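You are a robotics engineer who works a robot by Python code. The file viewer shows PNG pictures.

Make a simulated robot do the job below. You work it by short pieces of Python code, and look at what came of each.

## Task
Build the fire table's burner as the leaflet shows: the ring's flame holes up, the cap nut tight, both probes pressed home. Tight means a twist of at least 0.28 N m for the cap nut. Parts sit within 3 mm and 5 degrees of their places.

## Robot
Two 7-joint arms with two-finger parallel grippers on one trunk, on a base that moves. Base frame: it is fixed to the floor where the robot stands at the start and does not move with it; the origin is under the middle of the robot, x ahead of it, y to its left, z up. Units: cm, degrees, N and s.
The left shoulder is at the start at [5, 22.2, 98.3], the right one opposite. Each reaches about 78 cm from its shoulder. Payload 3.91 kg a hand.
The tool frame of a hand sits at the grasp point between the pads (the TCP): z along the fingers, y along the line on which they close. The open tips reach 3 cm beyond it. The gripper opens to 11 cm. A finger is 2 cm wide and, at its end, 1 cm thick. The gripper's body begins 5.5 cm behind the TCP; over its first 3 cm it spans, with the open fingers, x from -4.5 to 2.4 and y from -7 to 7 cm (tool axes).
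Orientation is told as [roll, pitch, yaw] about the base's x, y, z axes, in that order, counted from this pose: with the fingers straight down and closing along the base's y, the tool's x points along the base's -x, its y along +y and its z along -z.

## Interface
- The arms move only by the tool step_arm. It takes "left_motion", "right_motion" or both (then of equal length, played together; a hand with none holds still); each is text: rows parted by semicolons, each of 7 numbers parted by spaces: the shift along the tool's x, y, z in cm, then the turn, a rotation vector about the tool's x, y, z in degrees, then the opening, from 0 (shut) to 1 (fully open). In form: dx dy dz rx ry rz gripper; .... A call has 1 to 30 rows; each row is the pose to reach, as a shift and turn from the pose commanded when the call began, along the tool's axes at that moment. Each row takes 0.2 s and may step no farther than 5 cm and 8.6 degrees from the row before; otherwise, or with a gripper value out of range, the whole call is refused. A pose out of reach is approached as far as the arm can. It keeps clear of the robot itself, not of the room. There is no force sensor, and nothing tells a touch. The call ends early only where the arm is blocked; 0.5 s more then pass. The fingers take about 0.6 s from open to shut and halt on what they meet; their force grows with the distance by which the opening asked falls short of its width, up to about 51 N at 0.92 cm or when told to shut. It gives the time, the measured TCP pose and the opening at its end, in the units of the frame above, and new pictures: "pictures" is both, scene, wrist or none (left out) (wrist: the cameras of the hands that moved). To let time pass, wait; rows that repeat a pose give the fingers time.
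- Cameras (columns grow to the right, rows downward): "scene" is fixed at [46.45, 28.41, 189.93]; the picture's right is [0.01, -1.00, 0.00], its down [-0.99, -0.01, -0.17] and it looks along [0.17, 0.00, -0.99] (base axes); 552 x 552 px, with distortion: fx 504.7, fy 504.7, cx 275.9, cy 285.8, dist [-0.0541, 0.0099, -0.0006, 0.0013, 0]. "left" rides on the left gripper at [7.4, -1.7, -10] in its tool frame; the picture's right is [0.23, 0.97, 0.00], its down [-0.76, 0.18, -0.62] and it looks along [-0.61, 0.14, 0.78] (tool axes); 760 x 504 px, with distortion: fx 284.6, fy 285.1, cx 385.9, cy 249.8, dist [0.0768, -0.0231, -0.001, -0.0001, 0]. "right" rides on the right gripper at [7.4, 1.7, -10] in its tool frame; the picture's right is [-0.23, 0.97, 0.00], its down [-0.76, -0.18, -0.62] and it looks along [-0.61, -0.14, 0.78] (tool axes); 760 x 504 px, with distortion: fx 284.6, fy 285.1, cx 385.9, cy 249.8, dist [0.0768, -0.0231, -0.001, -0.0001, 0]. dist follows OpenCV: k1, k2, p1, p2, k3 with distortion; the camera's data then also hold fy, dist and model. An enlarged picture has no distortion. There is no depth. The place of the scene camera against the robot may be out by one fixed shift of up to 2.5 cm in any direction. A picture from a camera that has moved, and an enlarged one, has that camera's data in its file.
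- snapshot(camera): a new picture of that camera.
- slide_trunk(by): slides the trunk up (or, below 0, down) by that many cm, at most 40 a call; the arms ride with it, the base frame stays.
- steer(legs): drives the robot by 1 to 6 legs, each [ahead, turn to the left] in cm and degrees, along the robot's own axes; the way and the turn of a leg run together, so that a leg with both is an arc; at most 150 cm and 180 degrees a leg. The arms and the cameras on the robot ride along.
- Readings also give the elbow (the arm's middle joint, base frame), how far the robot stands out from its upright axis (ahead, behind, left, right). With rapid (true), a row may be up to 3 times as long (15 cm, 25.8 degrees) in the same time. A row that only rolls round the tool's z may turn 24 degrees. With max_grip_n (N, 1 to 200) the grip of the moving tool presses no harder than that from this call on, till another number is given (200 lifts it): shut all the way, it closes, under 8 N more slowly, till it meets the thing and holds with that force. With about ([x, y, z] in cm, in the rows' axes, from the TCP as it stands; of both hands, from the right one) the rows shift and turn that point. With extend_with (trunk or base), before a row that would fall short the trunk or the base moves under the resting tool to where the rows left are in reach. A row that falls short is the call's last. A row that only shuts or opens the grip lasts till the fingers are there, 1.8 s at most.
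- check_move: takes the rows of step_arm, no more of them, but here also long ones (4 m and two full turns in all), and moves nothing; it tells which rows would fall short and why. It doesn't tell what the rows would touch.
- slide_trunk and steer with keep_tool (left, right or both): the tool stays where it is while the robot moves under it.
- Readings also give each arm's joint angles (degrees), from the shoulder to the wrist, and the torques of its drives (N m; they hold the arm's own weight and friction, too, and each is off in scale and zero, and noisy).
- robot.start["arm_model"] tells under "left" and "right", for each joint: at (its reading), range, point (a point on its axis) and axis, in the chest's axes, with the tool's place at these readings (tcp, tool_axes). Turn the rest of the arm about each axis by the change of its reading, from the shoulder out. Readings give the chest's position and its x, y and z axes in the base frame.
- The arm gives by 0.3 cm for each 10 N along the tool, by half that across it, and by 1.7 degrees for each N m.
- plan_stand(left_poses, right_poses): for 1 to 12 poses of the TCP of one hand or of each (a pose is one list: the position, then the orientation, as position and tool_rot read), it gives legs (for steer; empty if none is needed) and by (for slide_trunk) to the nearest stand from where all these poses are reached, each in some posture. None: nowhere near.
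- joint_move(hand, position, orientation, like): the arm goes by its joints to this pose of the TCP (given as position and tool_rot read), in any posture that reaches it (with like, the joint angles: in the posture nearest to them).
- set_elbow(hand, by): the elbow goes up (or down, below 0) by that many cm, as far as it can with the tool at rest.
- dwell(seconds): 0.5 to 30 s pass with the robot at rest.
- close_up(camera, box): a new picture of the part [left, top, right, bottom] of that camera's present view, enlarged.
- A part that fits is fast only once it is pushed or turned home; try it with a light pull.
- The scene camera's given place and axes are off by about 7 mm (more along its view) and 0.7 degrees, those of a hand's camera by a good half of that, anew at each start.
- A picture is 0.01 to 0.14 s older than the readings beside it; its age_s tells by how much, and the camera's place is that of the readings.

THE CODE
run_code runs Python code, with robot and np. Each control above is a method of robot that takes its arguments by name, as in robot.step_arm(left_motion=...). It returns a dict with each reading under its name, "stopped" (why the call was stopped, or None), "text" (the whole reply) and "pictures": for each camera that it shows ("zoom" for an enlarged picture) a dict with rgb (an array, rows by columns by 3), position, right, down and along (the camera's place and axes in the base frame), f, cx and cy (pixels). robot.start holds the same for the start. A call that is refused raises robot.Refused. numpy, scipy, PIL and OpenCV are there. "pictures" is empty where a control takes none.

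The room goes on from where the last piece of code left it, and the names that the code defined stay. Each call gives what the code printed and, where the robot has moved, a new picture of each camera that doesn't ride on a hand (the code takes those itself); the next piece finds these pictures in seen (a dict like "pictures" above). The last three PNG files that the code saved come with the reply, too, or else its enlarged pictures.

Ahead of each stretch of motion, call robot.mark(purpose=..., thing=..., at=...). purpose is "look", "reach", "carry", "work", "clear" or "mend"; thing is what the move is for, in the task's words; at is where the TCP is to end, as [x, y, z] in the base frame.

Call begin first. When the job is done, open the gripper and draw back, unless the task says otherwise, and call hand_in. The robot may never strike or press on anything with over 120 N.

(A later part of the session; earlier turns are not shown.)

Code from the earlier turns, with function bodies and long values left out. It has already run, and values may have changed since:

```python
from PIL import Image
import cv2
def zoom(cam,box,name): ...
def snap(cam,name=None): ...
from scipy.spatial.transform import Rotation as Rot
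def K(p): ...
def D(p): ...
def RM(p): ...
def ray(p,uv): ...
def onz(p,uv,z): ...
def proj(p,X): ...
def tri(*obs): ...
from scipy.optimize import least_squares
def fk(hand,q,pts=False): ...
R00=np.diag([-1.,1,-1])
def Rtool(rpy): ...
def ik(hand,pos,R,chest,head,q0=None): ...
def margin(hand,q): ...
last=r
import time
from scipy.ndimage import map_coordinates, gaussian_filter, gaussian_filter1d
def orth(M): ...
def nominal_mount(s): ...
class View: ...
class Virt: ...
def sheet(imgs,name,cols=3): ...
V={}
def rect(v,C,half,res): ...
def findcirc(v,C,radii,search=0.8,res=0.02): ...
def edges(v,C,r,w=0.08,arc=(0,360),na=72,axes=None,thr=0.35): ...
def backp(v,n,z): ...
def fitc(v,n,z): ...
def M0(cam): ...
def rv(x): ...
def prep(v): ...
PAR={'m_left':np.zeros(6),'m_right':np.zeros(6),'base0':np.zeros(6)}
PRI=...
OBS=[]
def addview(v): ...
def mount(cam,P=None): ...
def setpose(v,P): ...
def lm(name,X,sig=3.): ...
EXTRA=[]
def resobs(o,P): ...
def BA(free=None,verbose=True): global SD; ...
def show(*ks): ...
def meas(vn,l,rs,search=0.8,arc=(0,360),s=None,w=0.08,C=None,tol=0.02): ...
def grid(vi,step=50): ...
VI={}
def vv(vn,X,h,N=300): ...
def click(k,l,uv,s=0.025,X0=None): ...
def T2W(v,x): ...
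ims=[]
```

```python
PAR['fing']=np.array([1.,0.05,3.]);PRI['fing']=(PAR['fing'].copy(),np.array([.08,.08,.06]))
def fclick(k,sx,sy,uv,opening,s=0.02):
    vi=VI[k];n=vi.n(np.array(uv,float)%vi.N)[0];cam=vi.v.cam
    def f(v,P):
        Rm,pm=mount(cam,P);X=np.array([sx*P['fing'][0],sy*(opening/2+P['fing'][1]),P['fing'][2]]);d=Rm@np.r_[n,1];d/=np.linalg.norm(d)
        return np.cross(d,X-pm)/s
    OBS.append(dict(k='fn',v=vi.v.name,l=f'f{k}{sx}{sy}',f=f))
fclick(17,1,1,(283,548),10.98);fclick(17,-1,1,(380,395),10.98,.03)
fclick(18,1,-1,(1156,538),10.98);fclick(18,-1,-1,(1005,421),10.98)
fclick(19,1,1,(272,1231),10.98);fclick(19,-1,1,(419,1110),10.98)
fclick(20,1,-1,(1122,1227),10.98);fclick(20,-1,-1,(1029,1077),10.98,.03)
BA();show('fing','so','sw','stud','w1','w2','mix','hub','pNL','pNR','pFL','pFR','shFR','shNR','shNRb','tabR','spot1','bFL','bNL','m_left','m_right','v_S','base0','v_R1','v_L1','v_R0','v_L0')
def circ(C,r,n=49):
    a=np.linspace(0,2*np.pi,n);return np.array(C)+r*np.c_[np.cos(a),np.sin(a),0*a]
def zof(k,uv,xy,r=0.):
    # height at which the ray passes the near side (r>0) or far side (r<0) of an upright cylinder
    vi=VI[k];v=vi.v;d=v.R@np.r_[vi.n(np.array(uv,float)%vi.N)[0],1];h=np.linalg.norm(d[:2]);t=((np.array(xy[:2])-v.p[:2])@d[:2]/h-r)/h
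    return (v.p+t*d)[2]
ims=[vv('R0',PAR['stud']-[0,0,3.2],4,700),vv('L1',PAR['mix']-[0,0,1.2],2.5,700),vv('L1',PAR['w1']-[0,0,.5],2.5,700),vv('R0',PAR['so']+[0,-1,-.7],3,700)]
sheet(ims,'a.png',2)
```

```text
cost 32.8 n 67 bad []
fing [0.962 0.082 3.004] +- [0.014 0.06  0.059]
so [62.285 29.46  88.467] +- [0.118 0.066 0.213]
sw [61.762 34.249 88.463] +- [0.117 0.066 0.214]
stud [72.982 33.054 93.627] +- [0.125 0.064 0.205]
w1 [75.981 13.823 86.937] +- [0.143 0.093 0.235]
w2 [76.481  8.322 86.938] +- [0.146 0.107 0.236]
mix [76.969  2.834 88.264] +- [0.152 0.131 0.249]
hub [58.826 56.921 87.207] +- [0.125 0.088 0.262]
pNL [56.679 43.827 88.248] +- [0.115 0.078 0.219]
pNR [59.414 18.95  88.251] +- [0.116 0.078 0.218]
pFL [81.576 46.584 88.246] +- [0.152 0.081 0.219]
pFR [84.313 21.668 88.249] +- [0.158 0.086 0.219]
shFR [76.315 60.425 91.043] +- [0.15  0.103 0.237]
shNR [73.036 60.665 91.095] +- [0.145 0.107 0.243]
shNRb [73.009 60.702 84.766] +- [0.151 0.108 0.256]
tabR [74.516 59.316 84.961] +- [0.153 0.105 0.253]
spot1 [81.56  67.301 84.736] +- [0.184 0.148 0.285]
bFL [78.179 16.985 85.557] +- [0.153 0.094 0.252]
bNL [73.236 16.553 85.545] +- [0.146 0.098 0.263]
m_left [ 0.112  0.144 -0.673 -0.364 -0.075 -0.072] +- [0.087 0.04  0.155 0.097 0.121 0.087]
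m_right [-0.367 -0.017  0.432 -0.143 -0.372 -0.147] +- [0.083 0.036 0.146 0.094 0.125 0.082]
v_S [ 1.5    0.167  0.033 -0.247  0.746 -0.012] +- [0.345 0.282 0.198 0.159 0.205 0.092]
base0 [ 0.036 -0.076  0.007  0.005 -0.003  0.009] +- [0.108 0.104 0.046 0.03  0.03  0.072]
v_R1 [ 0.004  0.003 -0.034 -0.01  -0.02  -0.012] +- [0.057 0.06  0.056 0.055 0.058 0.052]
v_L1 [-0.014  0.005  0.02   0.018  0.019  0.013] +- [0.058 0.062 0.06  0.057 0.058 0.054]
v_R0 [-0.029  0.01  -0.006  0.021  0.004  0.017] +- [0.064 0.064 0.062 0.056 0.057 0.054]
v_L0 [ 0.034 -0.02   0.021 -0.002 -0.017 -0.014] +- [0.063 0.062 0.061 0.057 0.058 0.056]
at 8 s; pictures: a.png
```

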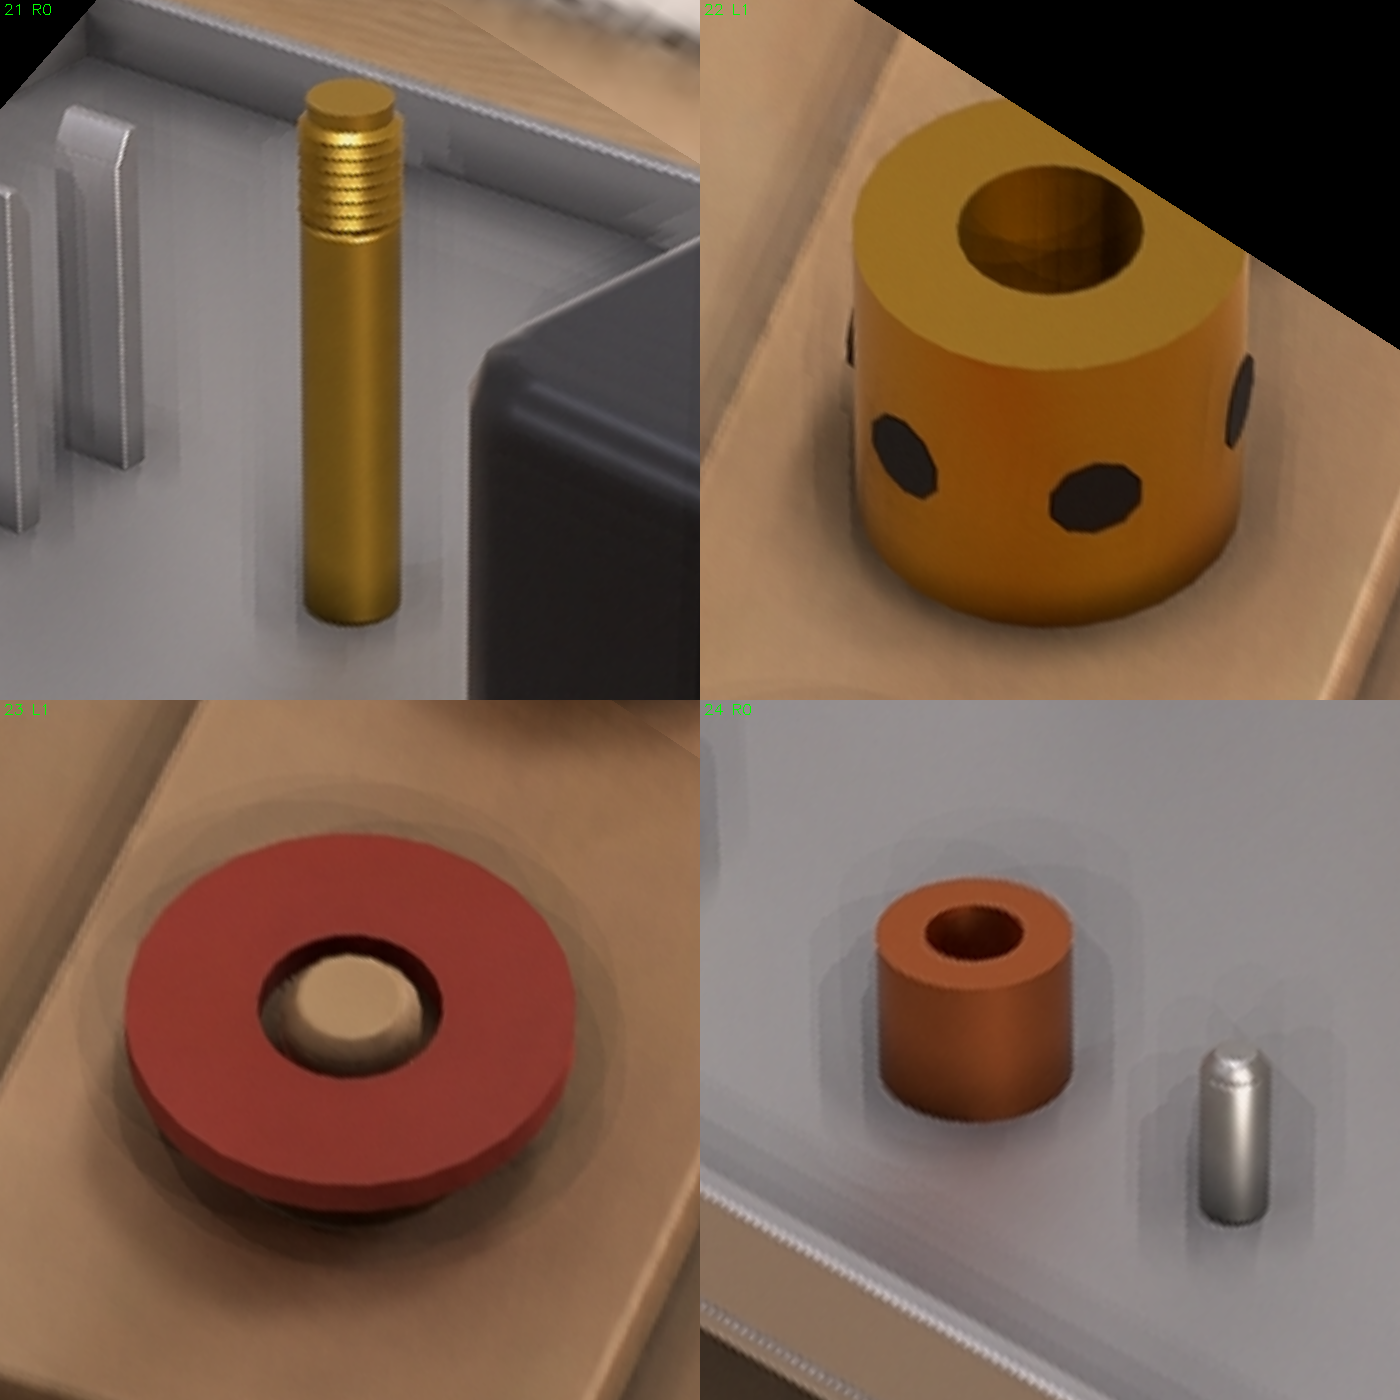

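```python
print('stud base',zof(21,(352,626),PAR['stud'],.57),'step',zof(21,(352,131),PAR['stud'],.5),'thread end',zof(21,(352,243),PAR['stud'],.57))
print('mixer base',zof(22,(1050,627),PAR['mix'],1.4),'top',zof(22,(1050,370),PAR['mix'],1.4),'hole',zof(22,(1095,497),PAR['mix'],1.33))
print('washer top',zof(23,(350,1185),PAR['w1'],1.6),'bottom',zof(23,(350,1212),PAR['w1'],1.6))
print('socket base',zof(24,(975,1121),PAR['so'],.85))
print('stud dia',97*8/700, 'pin dia',69*6/700)
pin=backp(V['R0'],VI[24].n((1234-700,1212-700)),zof(24,(975,1121),PAR['so'],.85));print(pin, zof(24,(1236,1050),pin[0]))
show('r_s','r_so','r_sw','r_wo','r_wi','r_mo','r_mi','r_ho','r_hi','r_st')
d=PAR['pFL']-PAR['pNL'];print(np.degrees(np.arctan2(d[1],d[0])))
d=PAR['sw']-PAR['so'];print(np.degrees(np.arctan2(d[1],d[0]))-90,np.linalg.norm(d))
print(last['right_position'],V['R1'].pt,V['L1'].pt)
```

```text
stud base 87.10560557370876 step 93.43415979015165 thread end 92.07980627817476
mixer base 85.66613181771291 top 88.2538162766052 hole 86.92205840796792
washer top 86.92732806596271 bottom 86.61791623232386
socket base 87.08335274602142
stud dia 1.1085714285714285 pin dia 0.5914285714285714
[[62.544 26.38  87.083]] 88.76123391855695
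r_s [0.851] +- [0.003]
r_so [0.424] +- [0.003]
r_sw [0.322] +- [0.004]
r_wo [1.601] +- [0.007]
r_wi [0.656] +- [0.004]
r_mo [1.401] +- [0.009]
r_mi [0.657] +- [0.006]
r_ho [1.802] +- [0.007]
r_hi [0.654] +- [0.005]
r_st [0.496] +- [0.004]
6.319939905081269
6.2337140786207215 4.816741997982499
[67.67, 19.02, 122.32] [ 67.639  18.934 122.301] [ 64.794  53.346 128.059]
at 8 s; pictures: none, as the robot has not moved
```

```python
from scipy.spatial.transform import Slerp
CMD={'right':dict(p=V['R1'].pt.copy(),yaw=4.45,g=1.0,tilt=np.zeros(3)),'left':dict(p=V['L1'].pt.copy(),yaw=4.45,g=1.0,tilt=np.zeros(3))}
def Rc(yaw,tilt): return rv(tilt)@Rtool([0,0,yaw])
def plan(hand,wps,v=3.6,w=8.0,blend=3.0,vend=None,n=None):
    # wps: list of (pos,yaw,opening cm); returns states along a rounded path with eased speed
    c=CMD[hand];S=[np.r_[c['p'],c['yaw'],c['g'],c['tilt']]]
    for wp in wps:
        p,y,g=wp[:3];t=wp[3] if len(wp)>3 else S[-1][5:]
        S.append(np.r_[S[-1][:3] if p is None else p,S[-1][3] if y is None else y,S[-1][4] if g is None else g/11.,t])
    pts=[S[0]]
    for i in range(1,len(S)-1):
        a,b,d=S[i-1],S[i],S[i+1];la=np.linalg.norm(b[:3]-a[:3]);lb=np.linalg.norm(d[:3]-b[:3])
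        fa=min(.5,blend/max(la,1e-6));fb=min(.5,blend/max(lb,1e-6));A=b+(a-b)*fa;B=b+(d-b)*fb
        pts+=[(1-t)**2*A+2*t*(1-t)*b+t*t*B for t in np.linspace(0,1,12)]
    pts.append(S[-1]);pts=np.array(pts);dd=np.diff(pts,axis=0)
    L=np.r_[0,np.cumsum(np.maximum.reduce([np.linalg.norm(dd[:,:3],axis=1)/v,np.hypot(dd[:,3],np.linalg.norm(dd[:,5:],axis=1))/w,np.abs(dd[:,4])/0.5])+1e-9)]
    def prof(N):
        k=np.arange(N)+.5;return np.minimum.reduce([np.ones(N),(k+.3)/2.5,(N-k+.1)/3.])
    N=1
    while prof(N).sum()<L[-1]: N+=1
    if n: N=max(N,n)
    s=np.cumsum(prof(N));s=s/s[-1]*L[-1]
    return np.array([np.interp(s,L,pts[:,k]) for k in range(pts.shape[1])]).T
def rows(hand,st):
    c=CMD[hand];R0=Rc(c['yaw'],c['tilt']);out=[]
    for s in st:
        d=R0.T@(s[:3]-c['p']);r=Rot.from_matrix(R0.T@Rc(s[3],s[5:])).as_rotvec(degrees=True)
        out.append(' '.join(f'{x:.4f}' for x in np.r_[d,r,np.clip(s[4],0,1)]))
    return '; '.join(out)
LOG=[]
def run(sts,**kw):
    global last
    N=max(len(s) for s in sts.values());sts={h:np.vstack([s]+[s[-1:]]*(N-len(s))) for h,s in sts.items()}
    r=robot.step_arm(**{h+'_motion':rows(h,s) for h,s in sts.items()},pictures='none',**kw);last=r
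    for h,s in sts.items():
        CMD[h]=dict(p=s[-1,:3].copy(),yaw=s[-1,3],g=s[-1,4],tilt=s[-1,5:].copy())
        print(h,N,'rows t',r['clock'],'cmd',np.round(s[-1,:4],2),'read',r[h+'_position'],r[h+'_tool_rot'],'open',r[h+'_opening'],'\n   q',r[h+'_joint angles'],'tq',r[h+'_joint torques'])
        LOG.append((h,s[-1].copy(),r))
    if r['stopped']: print('STOPPED',r['stopped'],r['text'])
    return r
def move(hand,wps,kw={},**k): return run({hand:plan(hand,wps,**k)},**kw)
def check(hand,st): print(robot.check_move(**{hand+'_motion':rows(hand,st)})['text'])
def newview(name,cam):
    v=View(name,cam,snap(cam),(last[cam+'_position'],last[cam+'_tool_rot']));addview(v);v.opening=last[cam+'_opening'];v.cmd=dict(CMD[cam]);return v
YP=6.3
tgt=np.r_[PAR['mix'][:2],94.0]
st=plan('right',[(tgt+[0,0,5],YP-90,4.6),(tgt,None,None)],blend=5)
print(len(st));check('right',st)
```

```text
15
every row is in reach
at 8 s; pictures: scene
```

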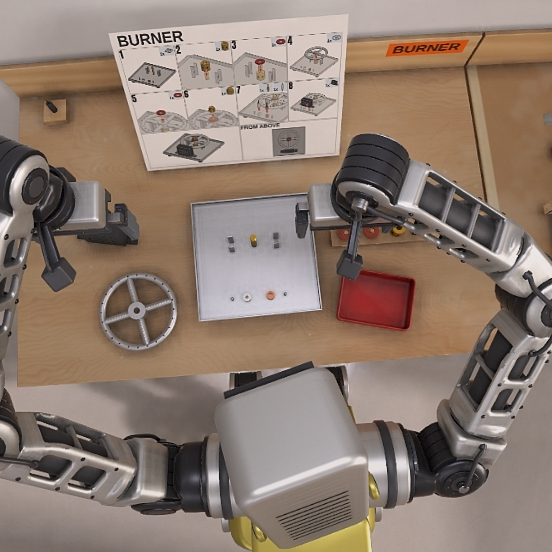

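```python
robot.mark(purpose="reach",thing="brass air mixer (leaflet step 2)",at=[float(PAR['mix'][0]),float(PAR['mix'][1]),89.5])
run({'right':st})
v=newview('R2','right');Image.fromarray(v.base['rgb']).save('r.png')
v.mosaic([200,0,560,290],130,86)
sheet([vv('R2',PAR['mix']+[0,-1,0],5,700),vv('R2',T2W(v,[0,0,2]),4,700)],'a.png')
```

```text
right 15 rows t 11.6 cmd [ 76.97   2.83  94.   -83.7 ] read [76.94, 2.79, 93.93] [-0.3, 0.2, -83.6] open 4.56 
   q [116.0, 44.1, -122.1, 93.8, -71.8, 76.2, -49.8] tq [11.38, -1.44, 5.83, -1.38, 0.03, -0.06, 0.02]
at 12 s; pictures: scene, r.png, a.png
```

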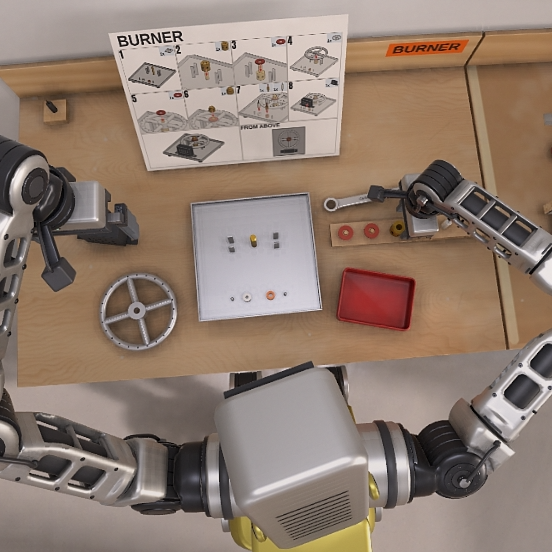

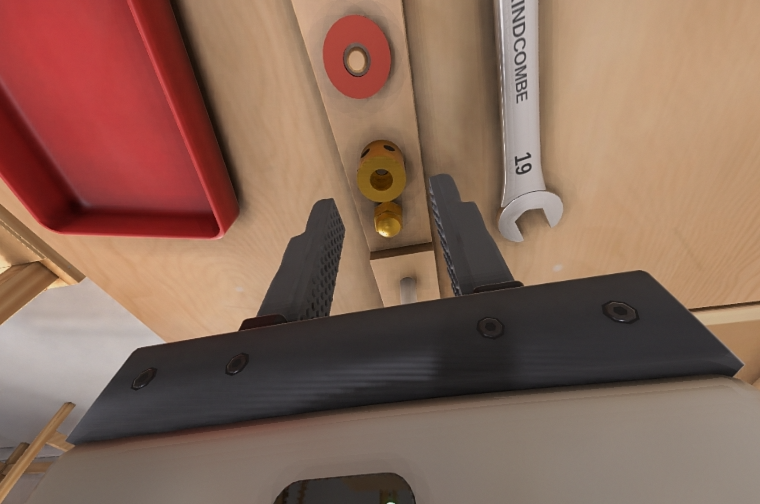

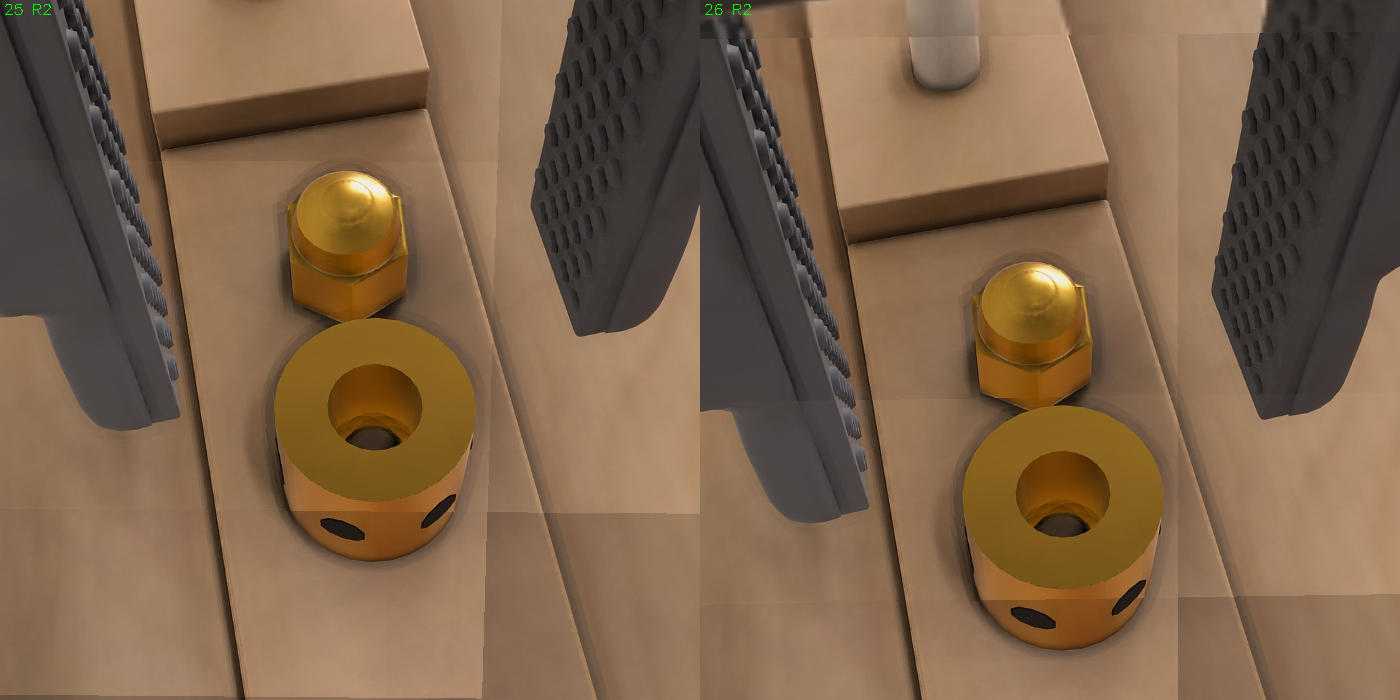

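```python
def sample(s,n):
    sh=n.shape[:-1];n=n.reshape(-1,2);out=np.full((len(n),3),np.nan);todo=np.ones(len(n),bool)
    def cover(t):
        u=n[:,0]*t['f']+t['cx'];v=n[:,1]*t['f']+t['cy'];H,W=t['rgb'].shape[:2]
        return u,v,(u>=1)&(v>=1)&(u<=W-2)&(v<=H-2)
    cs=[(cover(t),t) for t in s.tiles]
    cs.sort(key=lambda c:-min(c[1]['f'],7*s.base['f'])*(0.2+0.2*c[0][2].mean()+0.6*c[0][2].mean()**20))
    for (u,v,ok),t in cs:
        m=ok&todo
        if m.any():
            for k in range(3): out[m,k]=map_coordinates(t['rgb'][:,:,k].astype(np.float32),[v[m],u[m]],order=1)
            todo&=~m
        if not todo.any(): break
    if todo.any():
        c=n[todo];b=s.base
        r2=(c**2).sum(1);k1,k2,p1,p2,_=D(b);x,y=c[:,0],c[:,1];g=1+k1*r2+k2*r2*r2
        u=(x*g+2*p1*x*y+p2*(r2+2*x*x))*b['f']+b['cx'];v=(y*g+p1*(r2+2*y*y)+2*p2*x*y)*b.get('fy',b['f'])+b['cy']
        u=np.where(r2>3,-10,u)
        for k in range(3): out[todo,k]=map_coordinates(b['rgb'][:,:,k].astype(np.float32),[v,u],order=1,cval=0)
    return out.reshape(sh+(3,))
View.sample=sample
v=V['R2'];v.shot(PAR['mix'],1.8);v.shot(PAR['w2'],1.9)
V['S'].shot(PAR['w1']+[0,-2.7,0],5);
ims=[meas('R2','mix',['r_mo','r_mi'],.5),meas('R2','w2',['r_wo','r_wi'],.5),meas('S','w1',['r_wo','r_wi'],.5),meas('S','w2',['r_wo','r_wi'],.5)]
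sheet(ims,'b.png',4)
v=V['R2'];ims=[]
for s in (1,-1):
    X=T2W(v,[0,2.28*s,2.2]);v.shot(X,1.6);vi=vv('R2',X,2,450);f=PAR['fing'];y=(4.56/2+f[1])*s
    vi.dots(vi.px(T2W(v,[[f[0],y,f[2]],[-f[0],y,f[2]]])),r=2);ims.append(vi)
for X in ([79.7,-2.6,86.6],[74.9,-3.1,86.6]):
    for vn in ('R1','R2'): ims.append(vv(vn,X,2,450))
sheet(ims,'a.png',3)
```

```text
R2 mix [([76.73, 2.75], np.float64(1.408), 70), ([76.73, 2.75], np.float64(0.662), 72)]
R2 w2 [([76.23, 8.27], np.float64(1.607), 72), ([76.23, 8.27], np.float64(0.662), 72)]
S w1 [([75.98, 13.82], np.float64(1.601), 71), ([75.99, 13.82], np.float64(0.659), 72)]
S w2 [([76.48, 8.32], np.float64(1.6), 70), ([76.48, 8.32], np.float64(0.658), 72)]
at 12 s; pictures: b.png, a.png
```

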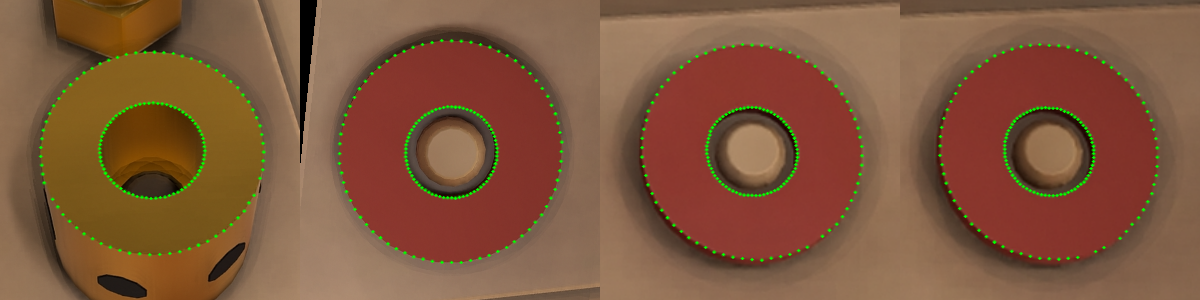

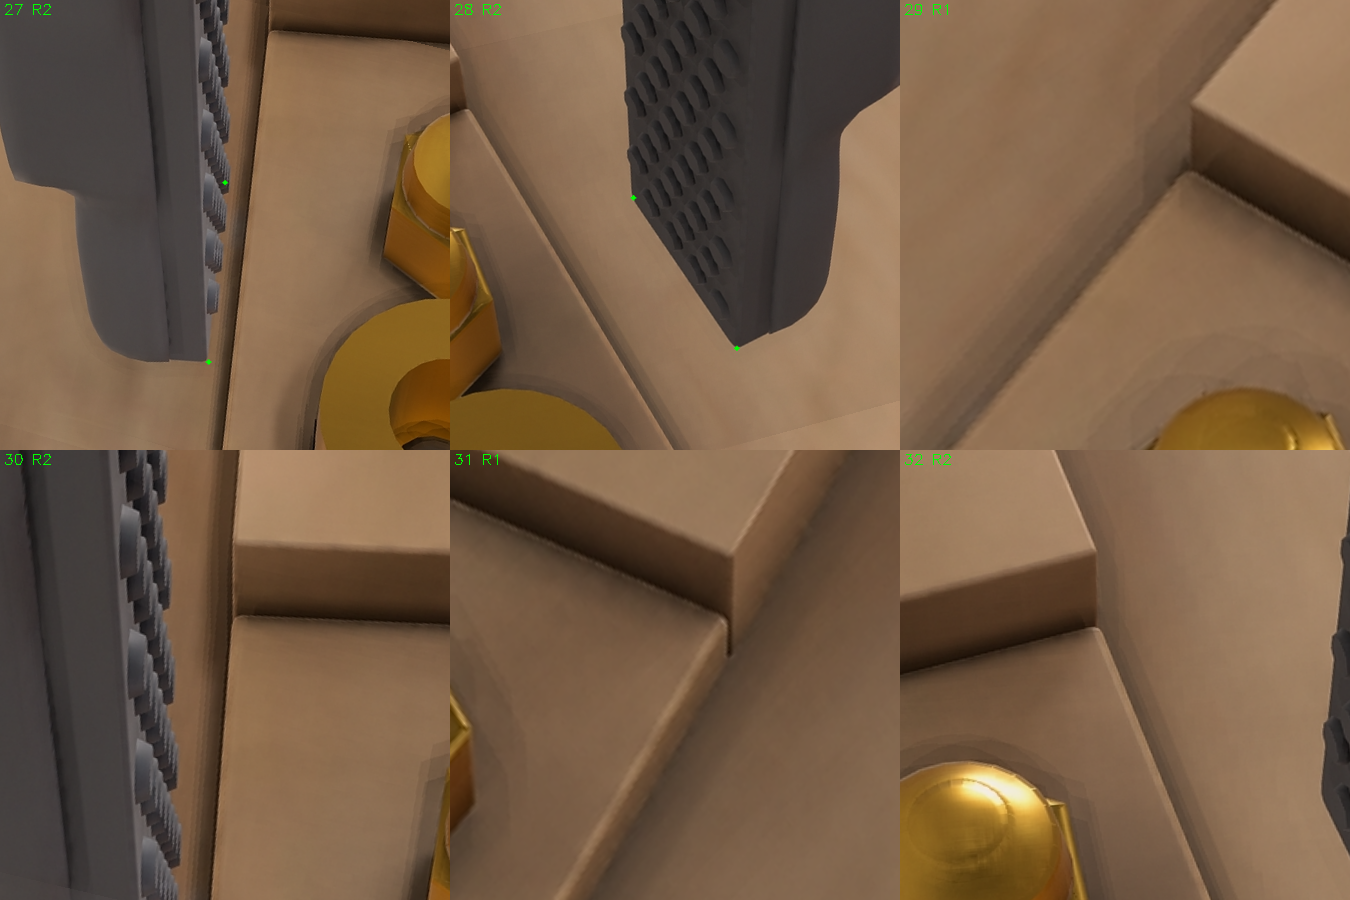

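```python
fclick(27,1,1,(209,362),4.56,.012);fclick(28,1,-1,(736,349),4.56,.012);fclick(28,-1,-1,(633,199),4.56,.012)
click(29,'b2F',(1192,104),.03,X0=87);click(30,'b2F',(233,543),.02)
click(31,'b2N',(733,557),.025,X0=87);click(32,'b2N',(1095,552),.02)
BA();show('fing','so','sw','stud','w1','w2','mix','hub','b2F','b2N','m_left','m_right','v_S','base0','v_R1','v_R2')
def W2T(v,X): return (np.array(X,float)-v.pt)@v.Rt
def rpy(R): return Rot.from_matrix(R@R00).as_euler('xyz',degrees=True)
v=V['R2'];print(v.pt,rpy(v.Rt),CMD['right'],W2T(v,PAR['mix']))
```

```text
cost 39.7 n 82 bad []
fing [0.959 0.079 3.004] +- [0.007 0.014 0.059]
so [62.183 29.432 88.55 ] +- [0.06  0.049 0.106]
sw [61.663 34.212 88.546] +- [0.061 0.051 0.107]
stud [72.873 33.014 93.687] +- [0.06  0.048 0.103]
w1 [75.833 13.816 87.045] +- [0.065 0.056 0.11 ]
w2 [76.326  8.328 87.049] +- [0.066 0.061 0.11 ]
mix [76.814  2.852 88.373] +- [0.066 0.069 0.112]
hub [58.746 56.847 87.29 ] +- [0.077 0.071 0.163]
b2F [79.91  -3.946 86.722] +- [0.076 0.107 0.151]
b2N [74.952 -4.386 86.727] +- [0.069 0.092 0.132]
m_left [ 0.093  0.161 -0.682 -0.319  0.007 -0.028] +- [0.038 0.031 0.074 0.081 0.105 0.078]
m_right [-0.39  -0.015  0.408 -0.15  -0.275 -0.123] +- [0.036 0.024 0.075 0.076 0.097 0.073]
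v_S [ 1.633  0.179 -0.032 -0.264  0.865 -0.051] +- [0.231 0.186 0.136 0.103 0.137 0.075]
base0 [ 0.009 -0.055  0.027  0.008 -0.008  0.008] +- [0.093 0.088 0.047 0.03  0.03  0.071]
v_R1 [-0.043 -0.009 -0.032 -0.022 -0.008 -0.017] +- [0.054 0.05  0.048 0.055 0.056 0.05 ]
v_R2 [ 0.077  0.044 -0.027  0.005 -0.011 -0.016] +- [0.068 0.058 0.058 0.058 0.06  0.057]
[76.976  2.698 93.92 ] [ -0.252   0.156 -83.6  ] {'p': array([76.969,  2.834, 94.   ]), 'yaw': np.float64(-83.7), 'g': np.float64(0.41818181818181815), 'tilt': array([0., 0., 0.])} [ 0.156 -0.12   5.548]
at 12 s; pictures: none, as the robot has not moved
```

```python
def off(v): return v.cmd['p']-v.pt
def shut(hand,st,g=0.): 
    s=st[-1].copy();s[4]=g/11;return np.vstack([st,s])
t=np.r_[PAR['mix'][:2],89.67]+off(V['R2'])
st=shut('right',np.vstack([plan('right',[(t,None,None)],v=2.0)]))
st=np.vstack([st[:-1],st[-2],st[-1]])
run({'right':st},max_grip_n=18)
v=newview('R3','right');Image.fromarray(v.base['rgb']).save('r.png')
v.shot(PAR['mix'],2.2);v.shot(PAR['w2'],1.9)
sheet([vv('R3',PAR['mix']+[0,0,-1],3.5,700)],'a.png')
```

```text
right 7 rows t 14.6 cmd [ 76.81   2.99  89.75 -83.7 ] read [76.67, 2.93, 89.7] [-0.3, 0.2, -83.6] open 2.75 
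   q [111.3, 43.9, -123.3, 94.5, -75.2, 71.3, -48.4] tq [11.66, -1.41, 5.76, -1.27, 0.08, 0.0, 0.01]
at 15 s; pictures: scene, r.png, a.png
```

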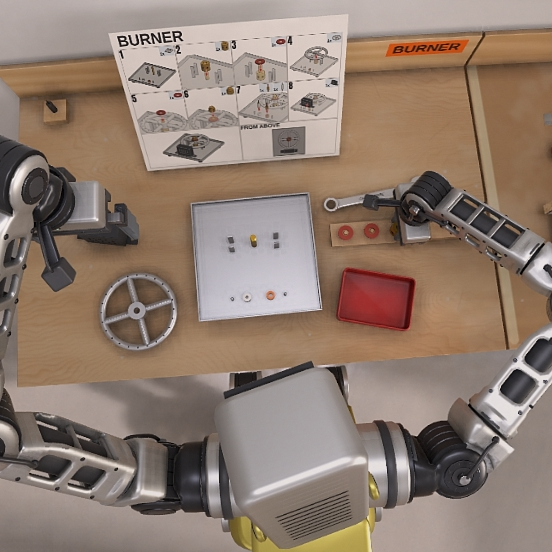

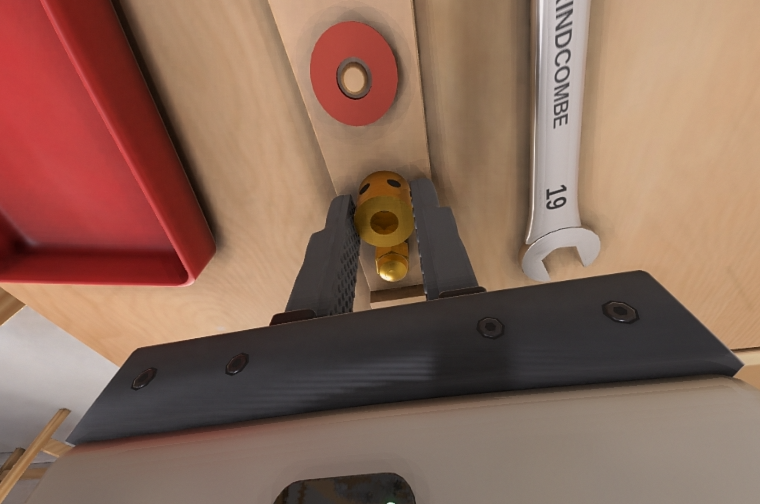

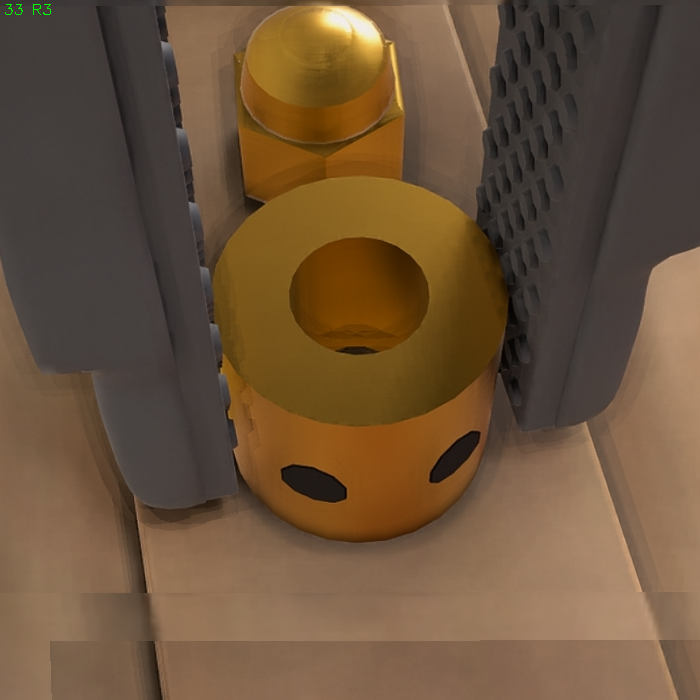

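```python
def fitbody(v,C,circles,tilt0=(0,0),ws=(0.1,0.04,0.03),zsig=None,tsig=3.,N=500,half=None):
    # circles: (dz,r,arc,na) about the body's axis; fits centre and tilt in the world
    x=np.r_[C,tilt0].astype(float);z0=C[2]
    def res(x,ns):
        Rb=rv([x[3],x[4],0]);nz=Rb[:,2];out=[]
        for (dz,r,arc,na),n in zip(circles,ns):
            c=x[:3]+nz*dz;d=np.c_[n,np.ones(len(n))]@v.R.T;Q=v.p+d*(((c-v.p)@nz)/(d@nz))[:,None]
            out.append((np.linalg.norm(Q-c,axis=1)-r)/0.01)
        out.append((x[3:]-np.array(tilt0))/tsig*3)
        if zsig: out.append([(x[2]-z0)/zsig*3])
        return np.concatenate(out)
    for w in ws:
        Rb=rv([x[3],x[4],0])
        ns=[edges(v,x[:3]+Rb[:,2]*dz,r,w,arc,na,(Rb[:,0],Rb[:,1])) for dz,r,arc,na in circles]
        s=least_squares(res,x,args=(ns,),loss='cauchy',f_scale=1.);x=s.x
    Rb=rv([x[3],x[4],0]);rm=max(c[1] for c in circles);vi=v.virt(x[:3]+Rb[:,2]*np.mean([c[0] for c in circles]),half or rm*1.7,N)
    for (dz,r,arc,na),n in zip(circles,ns):
        a=np.radians(np.linspace(*arc,50));vi.line(x[:3]+Rb[:,2]*dz+r*(np.outer(np.cos(a),Rb[:,0])+np.outer(np.sin(a),Rb[:,1])),(255,0,255));vi.dots(vi.fromn(n))
    print(v.name,'centre',x[:3],'tilt',x[3:],'tool',W2T(v,x[:3]),'axis in tool',Rb[:,2]@v.Rt,'med res',round(float(np.median(np.abs(s.fun))),2))
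    return x[:3],Rb[:,2],vi
def facing(v,C,half=70):
    d=v.p-np.array(C);a=np.degrees(np.arctan2(d[1],d[0]));return (a-half,a+half)
v=V['R3'];meas('R3','w2',['r_wo','r_wi'],.5);BA({'v_R3'})
RMO,RMI=PAR['r_mo'][0],PAR['r_mi'][0]
c,nz,vi=fitbody(v,PAR['mix'],[(0,RMO,(0,360),72),(0,RMI,(0,360),48),(-2.6,RMO,facing(v,PAR['mix'],55),30)])
sheet([vi],'a.png');print(v.pt,rpy(v.Rt),off(v),RMO,RMI)
HELD=W2T(v,c)
```

```text
R3 w2 [([76.27, 8.34], np.float64(1.6), 72), ([76.27, 8.34], np.float64(0.659), 72)]
cost 2.0 n 2 bad []
R3 centre [76.787  2.848 88.367] tilt [-0.073  0.167] tool [-0.015  0.013  1.376] axis in tool [ 0.003 -0.001 -1.   ] med res 0.2
[76.779  2.859 89.744] [ -0.241   0.128 -83.578] [0.028 0.129 0.007] 1.3962781980650607 0.6562907471563814
at 15 s; pictures: a.png
```

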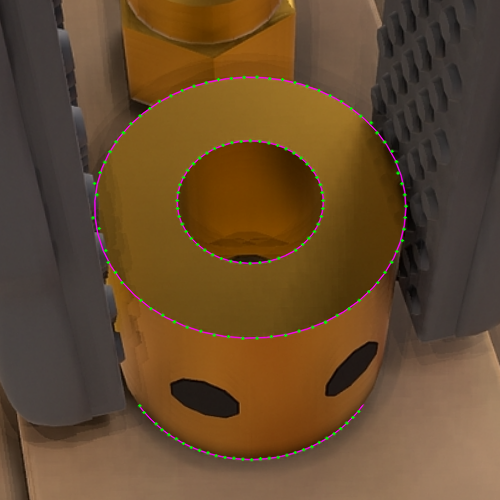

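```python
robot.mark(purpose="carry",thing="brass air mixer onto the stud",at=[float(PAR['stud'][0]),float(PAR['stud'][1]),91.2])
t=np.r_[PAR['stud'][:2],102.3]+off(V['R3'])
p0=CMD['right']['p']
st=plan('right',[(np.r_[p0[:2],102.0],None,None),(t,None,None)],blend=8)
run({'right':st})
v=newview('R4','right');Image.fromarray(v.base['rgb']).save('r.png')
v.shot(T2W(v,HELD+[0,0,1]),2.2);v.shot(PAR['stud']-[0,0,.5],1.5)
for l in ('so','sw','pNR','pFR'): v.shot(PAR[l],1.5)
for l in ('w1',): v.shot(PAR[l],2)
v.mosaic([130,0,640,200],130,86)
sheet([vv('R4',PAR['stud']+[0,0,-1],7,700),vv('R4',PAR['stud']+[0,0,1],2,700)],'a.png')
```

```text
right 14 rows t 17.9 cmd [ 72.9   33.14 102.31 -83.7 ] read [72.8, 33.05, 102.36] [-0.3, 0.1, -83.6] open 2.75 
   q [117.7, -3.5, -109.7, 66.3, -55.7, 83.6, -29.2] tq [13.13, 3.8, 5.0, -2.96, -0.02, -0.09, 0.04]
at 18 s; pictures: scene, r.png, a.png
```

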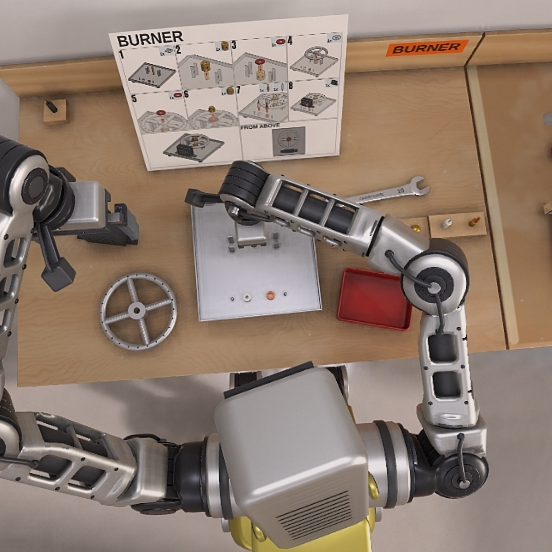

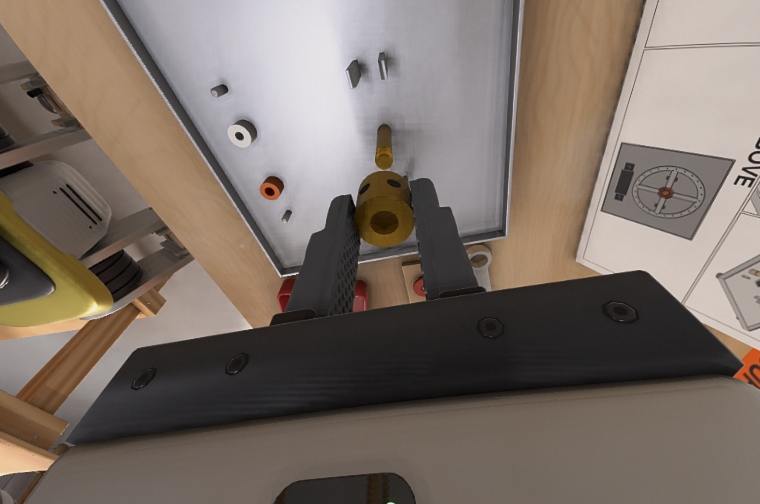

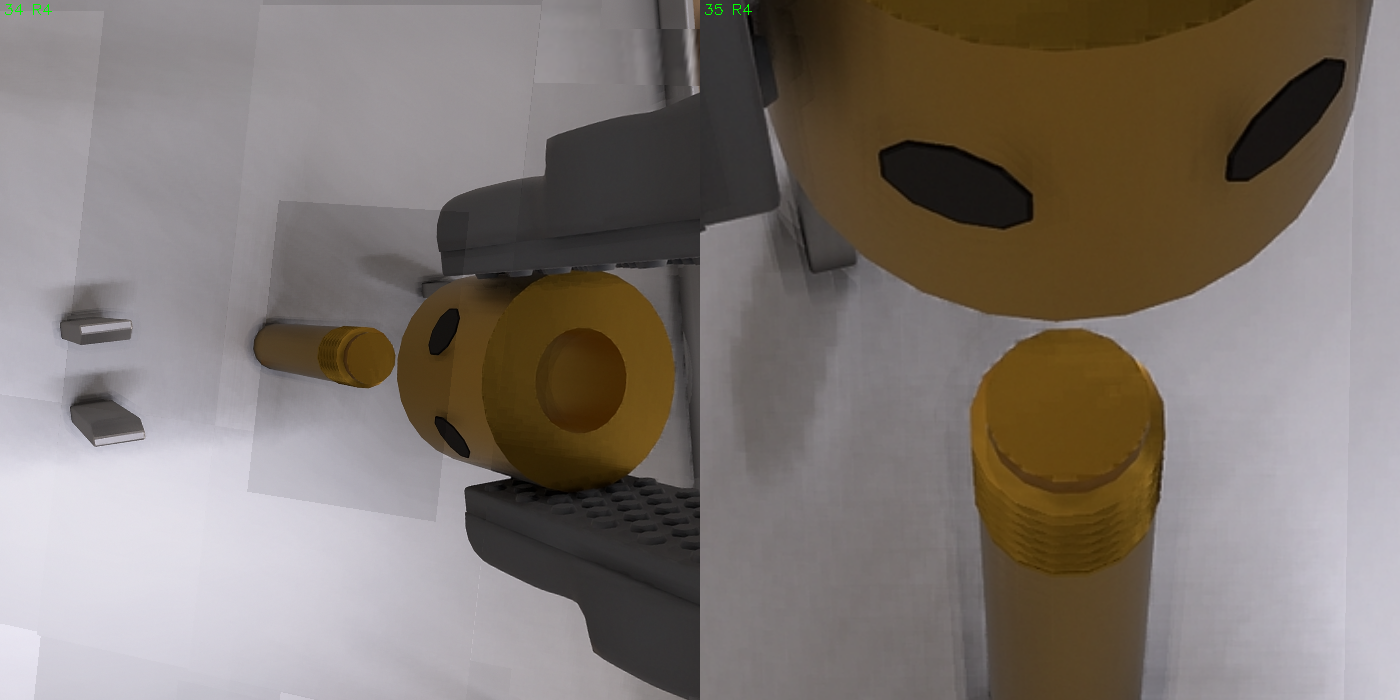

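```python
v=V['R4']
ims=[meas('R4','stud',['r_st'],.4,w=.05),meas('R4','so',['r_s','r_so'],.4),meas('R4','sw',['r_s','r_sw'],.4)]
BA({'v_R4'})
for l in ('pNR','pFR'):
    vi=vv('R4',PAR[l],1.0);vi.dots(vi.px(PAR[l]));ims.append(vi)
c,nz,vi=fitbody(v,T2W(v,HELD),[(0,RMO,(0,360),72),(0,RMI,(0,360),48),(-2.6,RMO,facing(v,T2W(v,HELD),55),30)],N=300,zsig=0.03)
ims.append(vi);sheet(ims,'a.png')
print(v.pt,rpy(v.Rt),off(v),'stud',PAR['stud'],'bottom',c-2.6*nz)
```

```text
R4 stud [([72.76, 32.96], np.float64(0.497), 70)]
R4 so [([61.99, 29.37], np.float64(0.854), 70), ([61.99, 29.37], np.float64(0.43), 72)]
R4 sw [([61.47, 34.17], np.float64(0.854), 72), ([61.47, 34.17], np.float64(0.33), 72)]
cost 10.3 n 5 bad []
R4 centre [ 72.929  33.031 100.854] tilt [-0.12   0.098] tool [-0.021  0.01   1.384] axis in tool [ 0.004 -0.001 -1.   ] med res 0.19
[ 72.921  33.048 102.237] [ -0.182   0.125 -83.544] [-0.02   0.095  0.069] stud [72.873 33.014 93.687] bottom [72.924 33.025 98.254]
at 18 s; pictures: a.png
```

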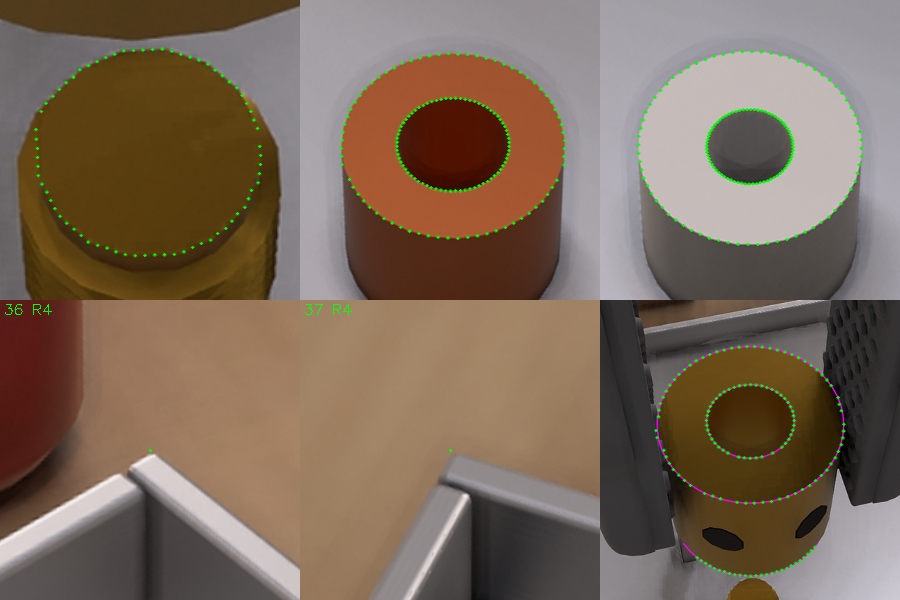

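```python
click(36,'pNR',(151,452),.02);click(37,'pFR',(454,451),.02)
t0=time.time();BA();print(time.time()-t0)
show('so','sw','stud','w1','w2','mix','hub','m_left','m_right','v_R2','v_R3','v_R4')
RMO,RMI=PAR['r_mo'][0],PAR['r_mi'][0]
v=V['R3'];c,nz,vi=fitbody(v,PAR['mix'],[(0,RMO,(0,360),72),(0,RMI,(0,360),48),(-2.6,RMO,facing(v,PAR['mix'],55),30)],zsig=.02);HELD=W2T(v,c)
v=V['R4'];c,nz,vi=fitbody(v,T2W(v,HELD),[(0,RMO,(0,360),72),(0,RMI,(0,360),48),(-2.6,RMO,facing(v,T2W(v,HELD),55),30)],N=300,zsig=0.03)
print(v.pt,rpy(v.Rt),off(v),'stud',PAR['stud'],'bottom',c-2.6*nz)
for k in('R2','R3','R4'): print(k,off(V[k]))
```

```text
cost 47.3 n 91 bad []
7.942927122116089
so [62.138 29.439 88.623] +- [0.04  0.04  0.093]
sw [61.62  34.213 88.622] +- [0.042 0.041 0.093]
stud [72.826 33.018 93.744] +- [0.04  0.039 0.09 ]
w1 [75.781 13.84  87.095] +- [0.039 0.044 0.092]
w2 [76.275  8.358 87.098] +- [0.04  0.048 0.092]
mix [76.765  2.887 88.418] +- [0.041 0.054 0.095]
hub [58.702 56.831 87.365] +- [0.062 0.06  0.15 ]
m_left [ 0.091  0.151 -0.696 -0.342  0.041 -0.038] +- [0.037 0.029 0.073 0.075 0.096 0.075]
m_right [-0.393 -0.035  0.394 -0.219 -0.234 -0.167] +- [0.031 0.018 0.073 0.056 0.067 0.066]
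v_R2 [ 0.025  0.064 -0.006  0.008 -0.006 -0.017] +- [0.042 0.043 0.042 0.058 0.059 0.057]
v_R3 [ 0.007  0.006 -0.005  0.    -0.001 -0.001] +- [0.042 0.043 0.045 0.06  0.06  0.06 ]
v_R4 [ 0.047  0.004 -0.072 -0.011 -0.028  0.039] +- [0.041 0.041 0.041 0.054 0.055 0.047]
R3 centre [76.739  2.885 88.415] tilt [-0.055  0.119] tool [-0.002  0.013  1.353] axis in tool [ 0.003 -0.002 -1.   ] med res 0.21
R4 centre [ 72.885  33.042 100.929] tilt [-0.122  0.117] tool [-0.009  0.01   1.364] axis in tool [ 0.004 -0.002 -1.   ] med res 0.19
[ 72.88   33.048 102.293] [ -0.267   0.112 -83.55 ] [0.02  0.094 0.014] stud [72.826 33.018 93.744] bottom [72.879 33.037 98.329]
R2 [0.044 0.115 0.059]
R3 [ 0.075  0.105 -0.018]
R4 [0.02  0.094 0.014]
at 18 s; pictures: none, as the robot has not moved
```

```python
d=PAR['stud']-(c-2.6*nz);p0=CMD['right']['p'];xy=p0[:2]+d[:2]
def chain(hand,*parts):
    # join several planned stretches into one call
    keep=dict(CMD[hand]);out=[]
    for wps,k in parts:
        s=plan(hand,wps,**k);out.append(s);CMD[hand]=dict(p=s[-1,:3].copy(),yaw=s[-1,3],g=s[-1,4],tilt=s[-1,5:].copy())
    CMD[hand]=keep;return np.vstack(out)
def down(hand,xy,zs,yaw=None):
    c=CMD[hand];return np.array([np.r_[xy,z,c['yaw'] if yaw is None else yaw,c['g'],c['tilt']] for z in zs])
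z0=p0[2]+d[2]   # commanded height at which the mixer's foot meets the stud's top
run({'right':down('right',xy,z0+np.array([3.6,2.2,1.1,0.5,0.15,-0.2,-0.6,-1.0]))})
v=newview('R5','right');v.shot(T2W(v,HELD+[0,0,1]),2.2)
for l in ('so','sw'): v.shot(PAR[l],1.5);meas('R5',l,['r_s','r_'+l],.4)
BA({'v_R5'})
c5,nz5,vi=fitbody(v,T2W(v,HELD),[(0,RMO,(0,360),72),(0,RMI,(0,360),48),(-2.6,RMO,facing(v,T2W(v,HELD),55),30)],N=600,half=4)
sheet([vi],'a.png');print(off(v),c5-2.6*nz5)
```

```text
right 8 rows t 19.7 cmd [ 72.85  33.12  96.72 -83.7 ] read [72.81, 33.11, 96.74] [-0.3, 0.1, -83.6] open 2.75 
   q [112.8, -3.3, -112.6, 69.9, -59.5, 77.3, -27.0] tq [12.91, 2.38, 5.18, -2.65, 0.03, -0.05, 0.03]
R5 so [([62.0, 29.34], np.float64(0.856), 70), ([62.0, 29.33], np.float64(0.431), 72)]
R5 sw [([61.48, 34.16], np.float64(0.856), 72), ([61.48, 34.16], np.float64(0.331), 72)]
cost 4.3 n 4 bad []
R5 centre [72.896 33.07  95.273] tilt [-0.036  0.118] tool [-0.008  0.011  1.362] axis in tool [ 0.003 -0.002 -1.   ] med res 0.17
[-0.044  0.05   0.087] [72.891 33.068 92.673]
at 20 s; pictures: scene, a.png
```

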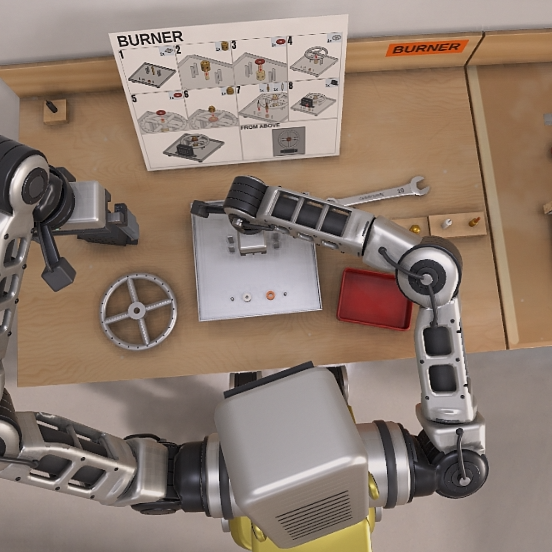

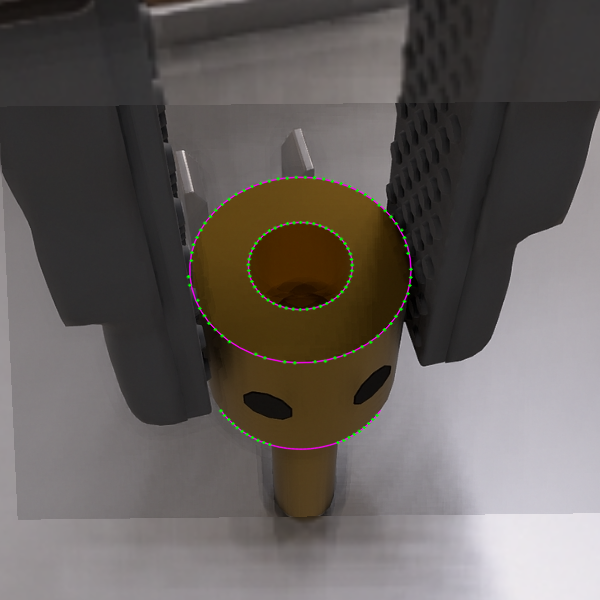

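```python
FLOOR=PAR['so'][2]-1.4
p0=CMD['right']['p'];t=p0+[-0.03,-0.025,-(92.70-FLOOR)+0.0]
st=plan('right',[(t,None,None)],v=1.8);st=np.vstack([st,st[-1:]]);run({'right':st})
v=newview('R6','right');v.shot(T2W(v,HELD+[0,0,1]),2.6)
for l in ('so','sw'): v.shot(PAR[l],1.5);meas('R6',l,['r_s','r_'+l],.4)
v.shot(PAR['stud'],1.2);ims=[meas('R6','stud',['r_st'],.4,w=.05)]
BA({'v_R6'})
c6,nz6,vi=fitbody(v,T2W(v,HELD),[(0,RMO,facing(v,PAR['stud'],110),72),(-2.6,RMO,facing(v,T2W(v,HELD),55),30)],N=600,half=4,zsig=.05)
sheet(ims+[vi],'a.png');print(off(v),c6-2.6*nz6,FLOOR)
```

```text
right 7 rows t 21.3 cmd [ 72.82  33.1   91.24 -83.7 ] read [72.75, 33.17, 91.14] [-0.3, 0.2, -83.6] open 2.75 
   q [107.6, -4.0, -115.7, 71.1, -63.2, 71.8, -25.4] tq [13.13, 1.57, 5.35, -2.78, 0.1, 0.1, 0.02]
R6 so [([62.08, 29.4], np.float64(0.851), 70), ([62.08, 29.4], np.float64(0.429), 72)]
R6 sw [([61.56, 34.19], np.float64(0.851), 72), ([61.56, 34.19], np.float64(0.328), 72)]
R6 stud [([72.8, 33.0], np.float64(0.495), 69)]
cost 3.1 n 5 bad []
R6 centre [72.814 33.098 89.841] tilt [ 0.612 -0.026] tool [0.002 0.012 1.357] axis in tool [-0.007 -0.005 -1.   ] med res 0.38
[0.01  0.008 0.046] [72.815 33.125 87.241] 87.22301610703641
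at 21 s; pictures: scene, a.png
```

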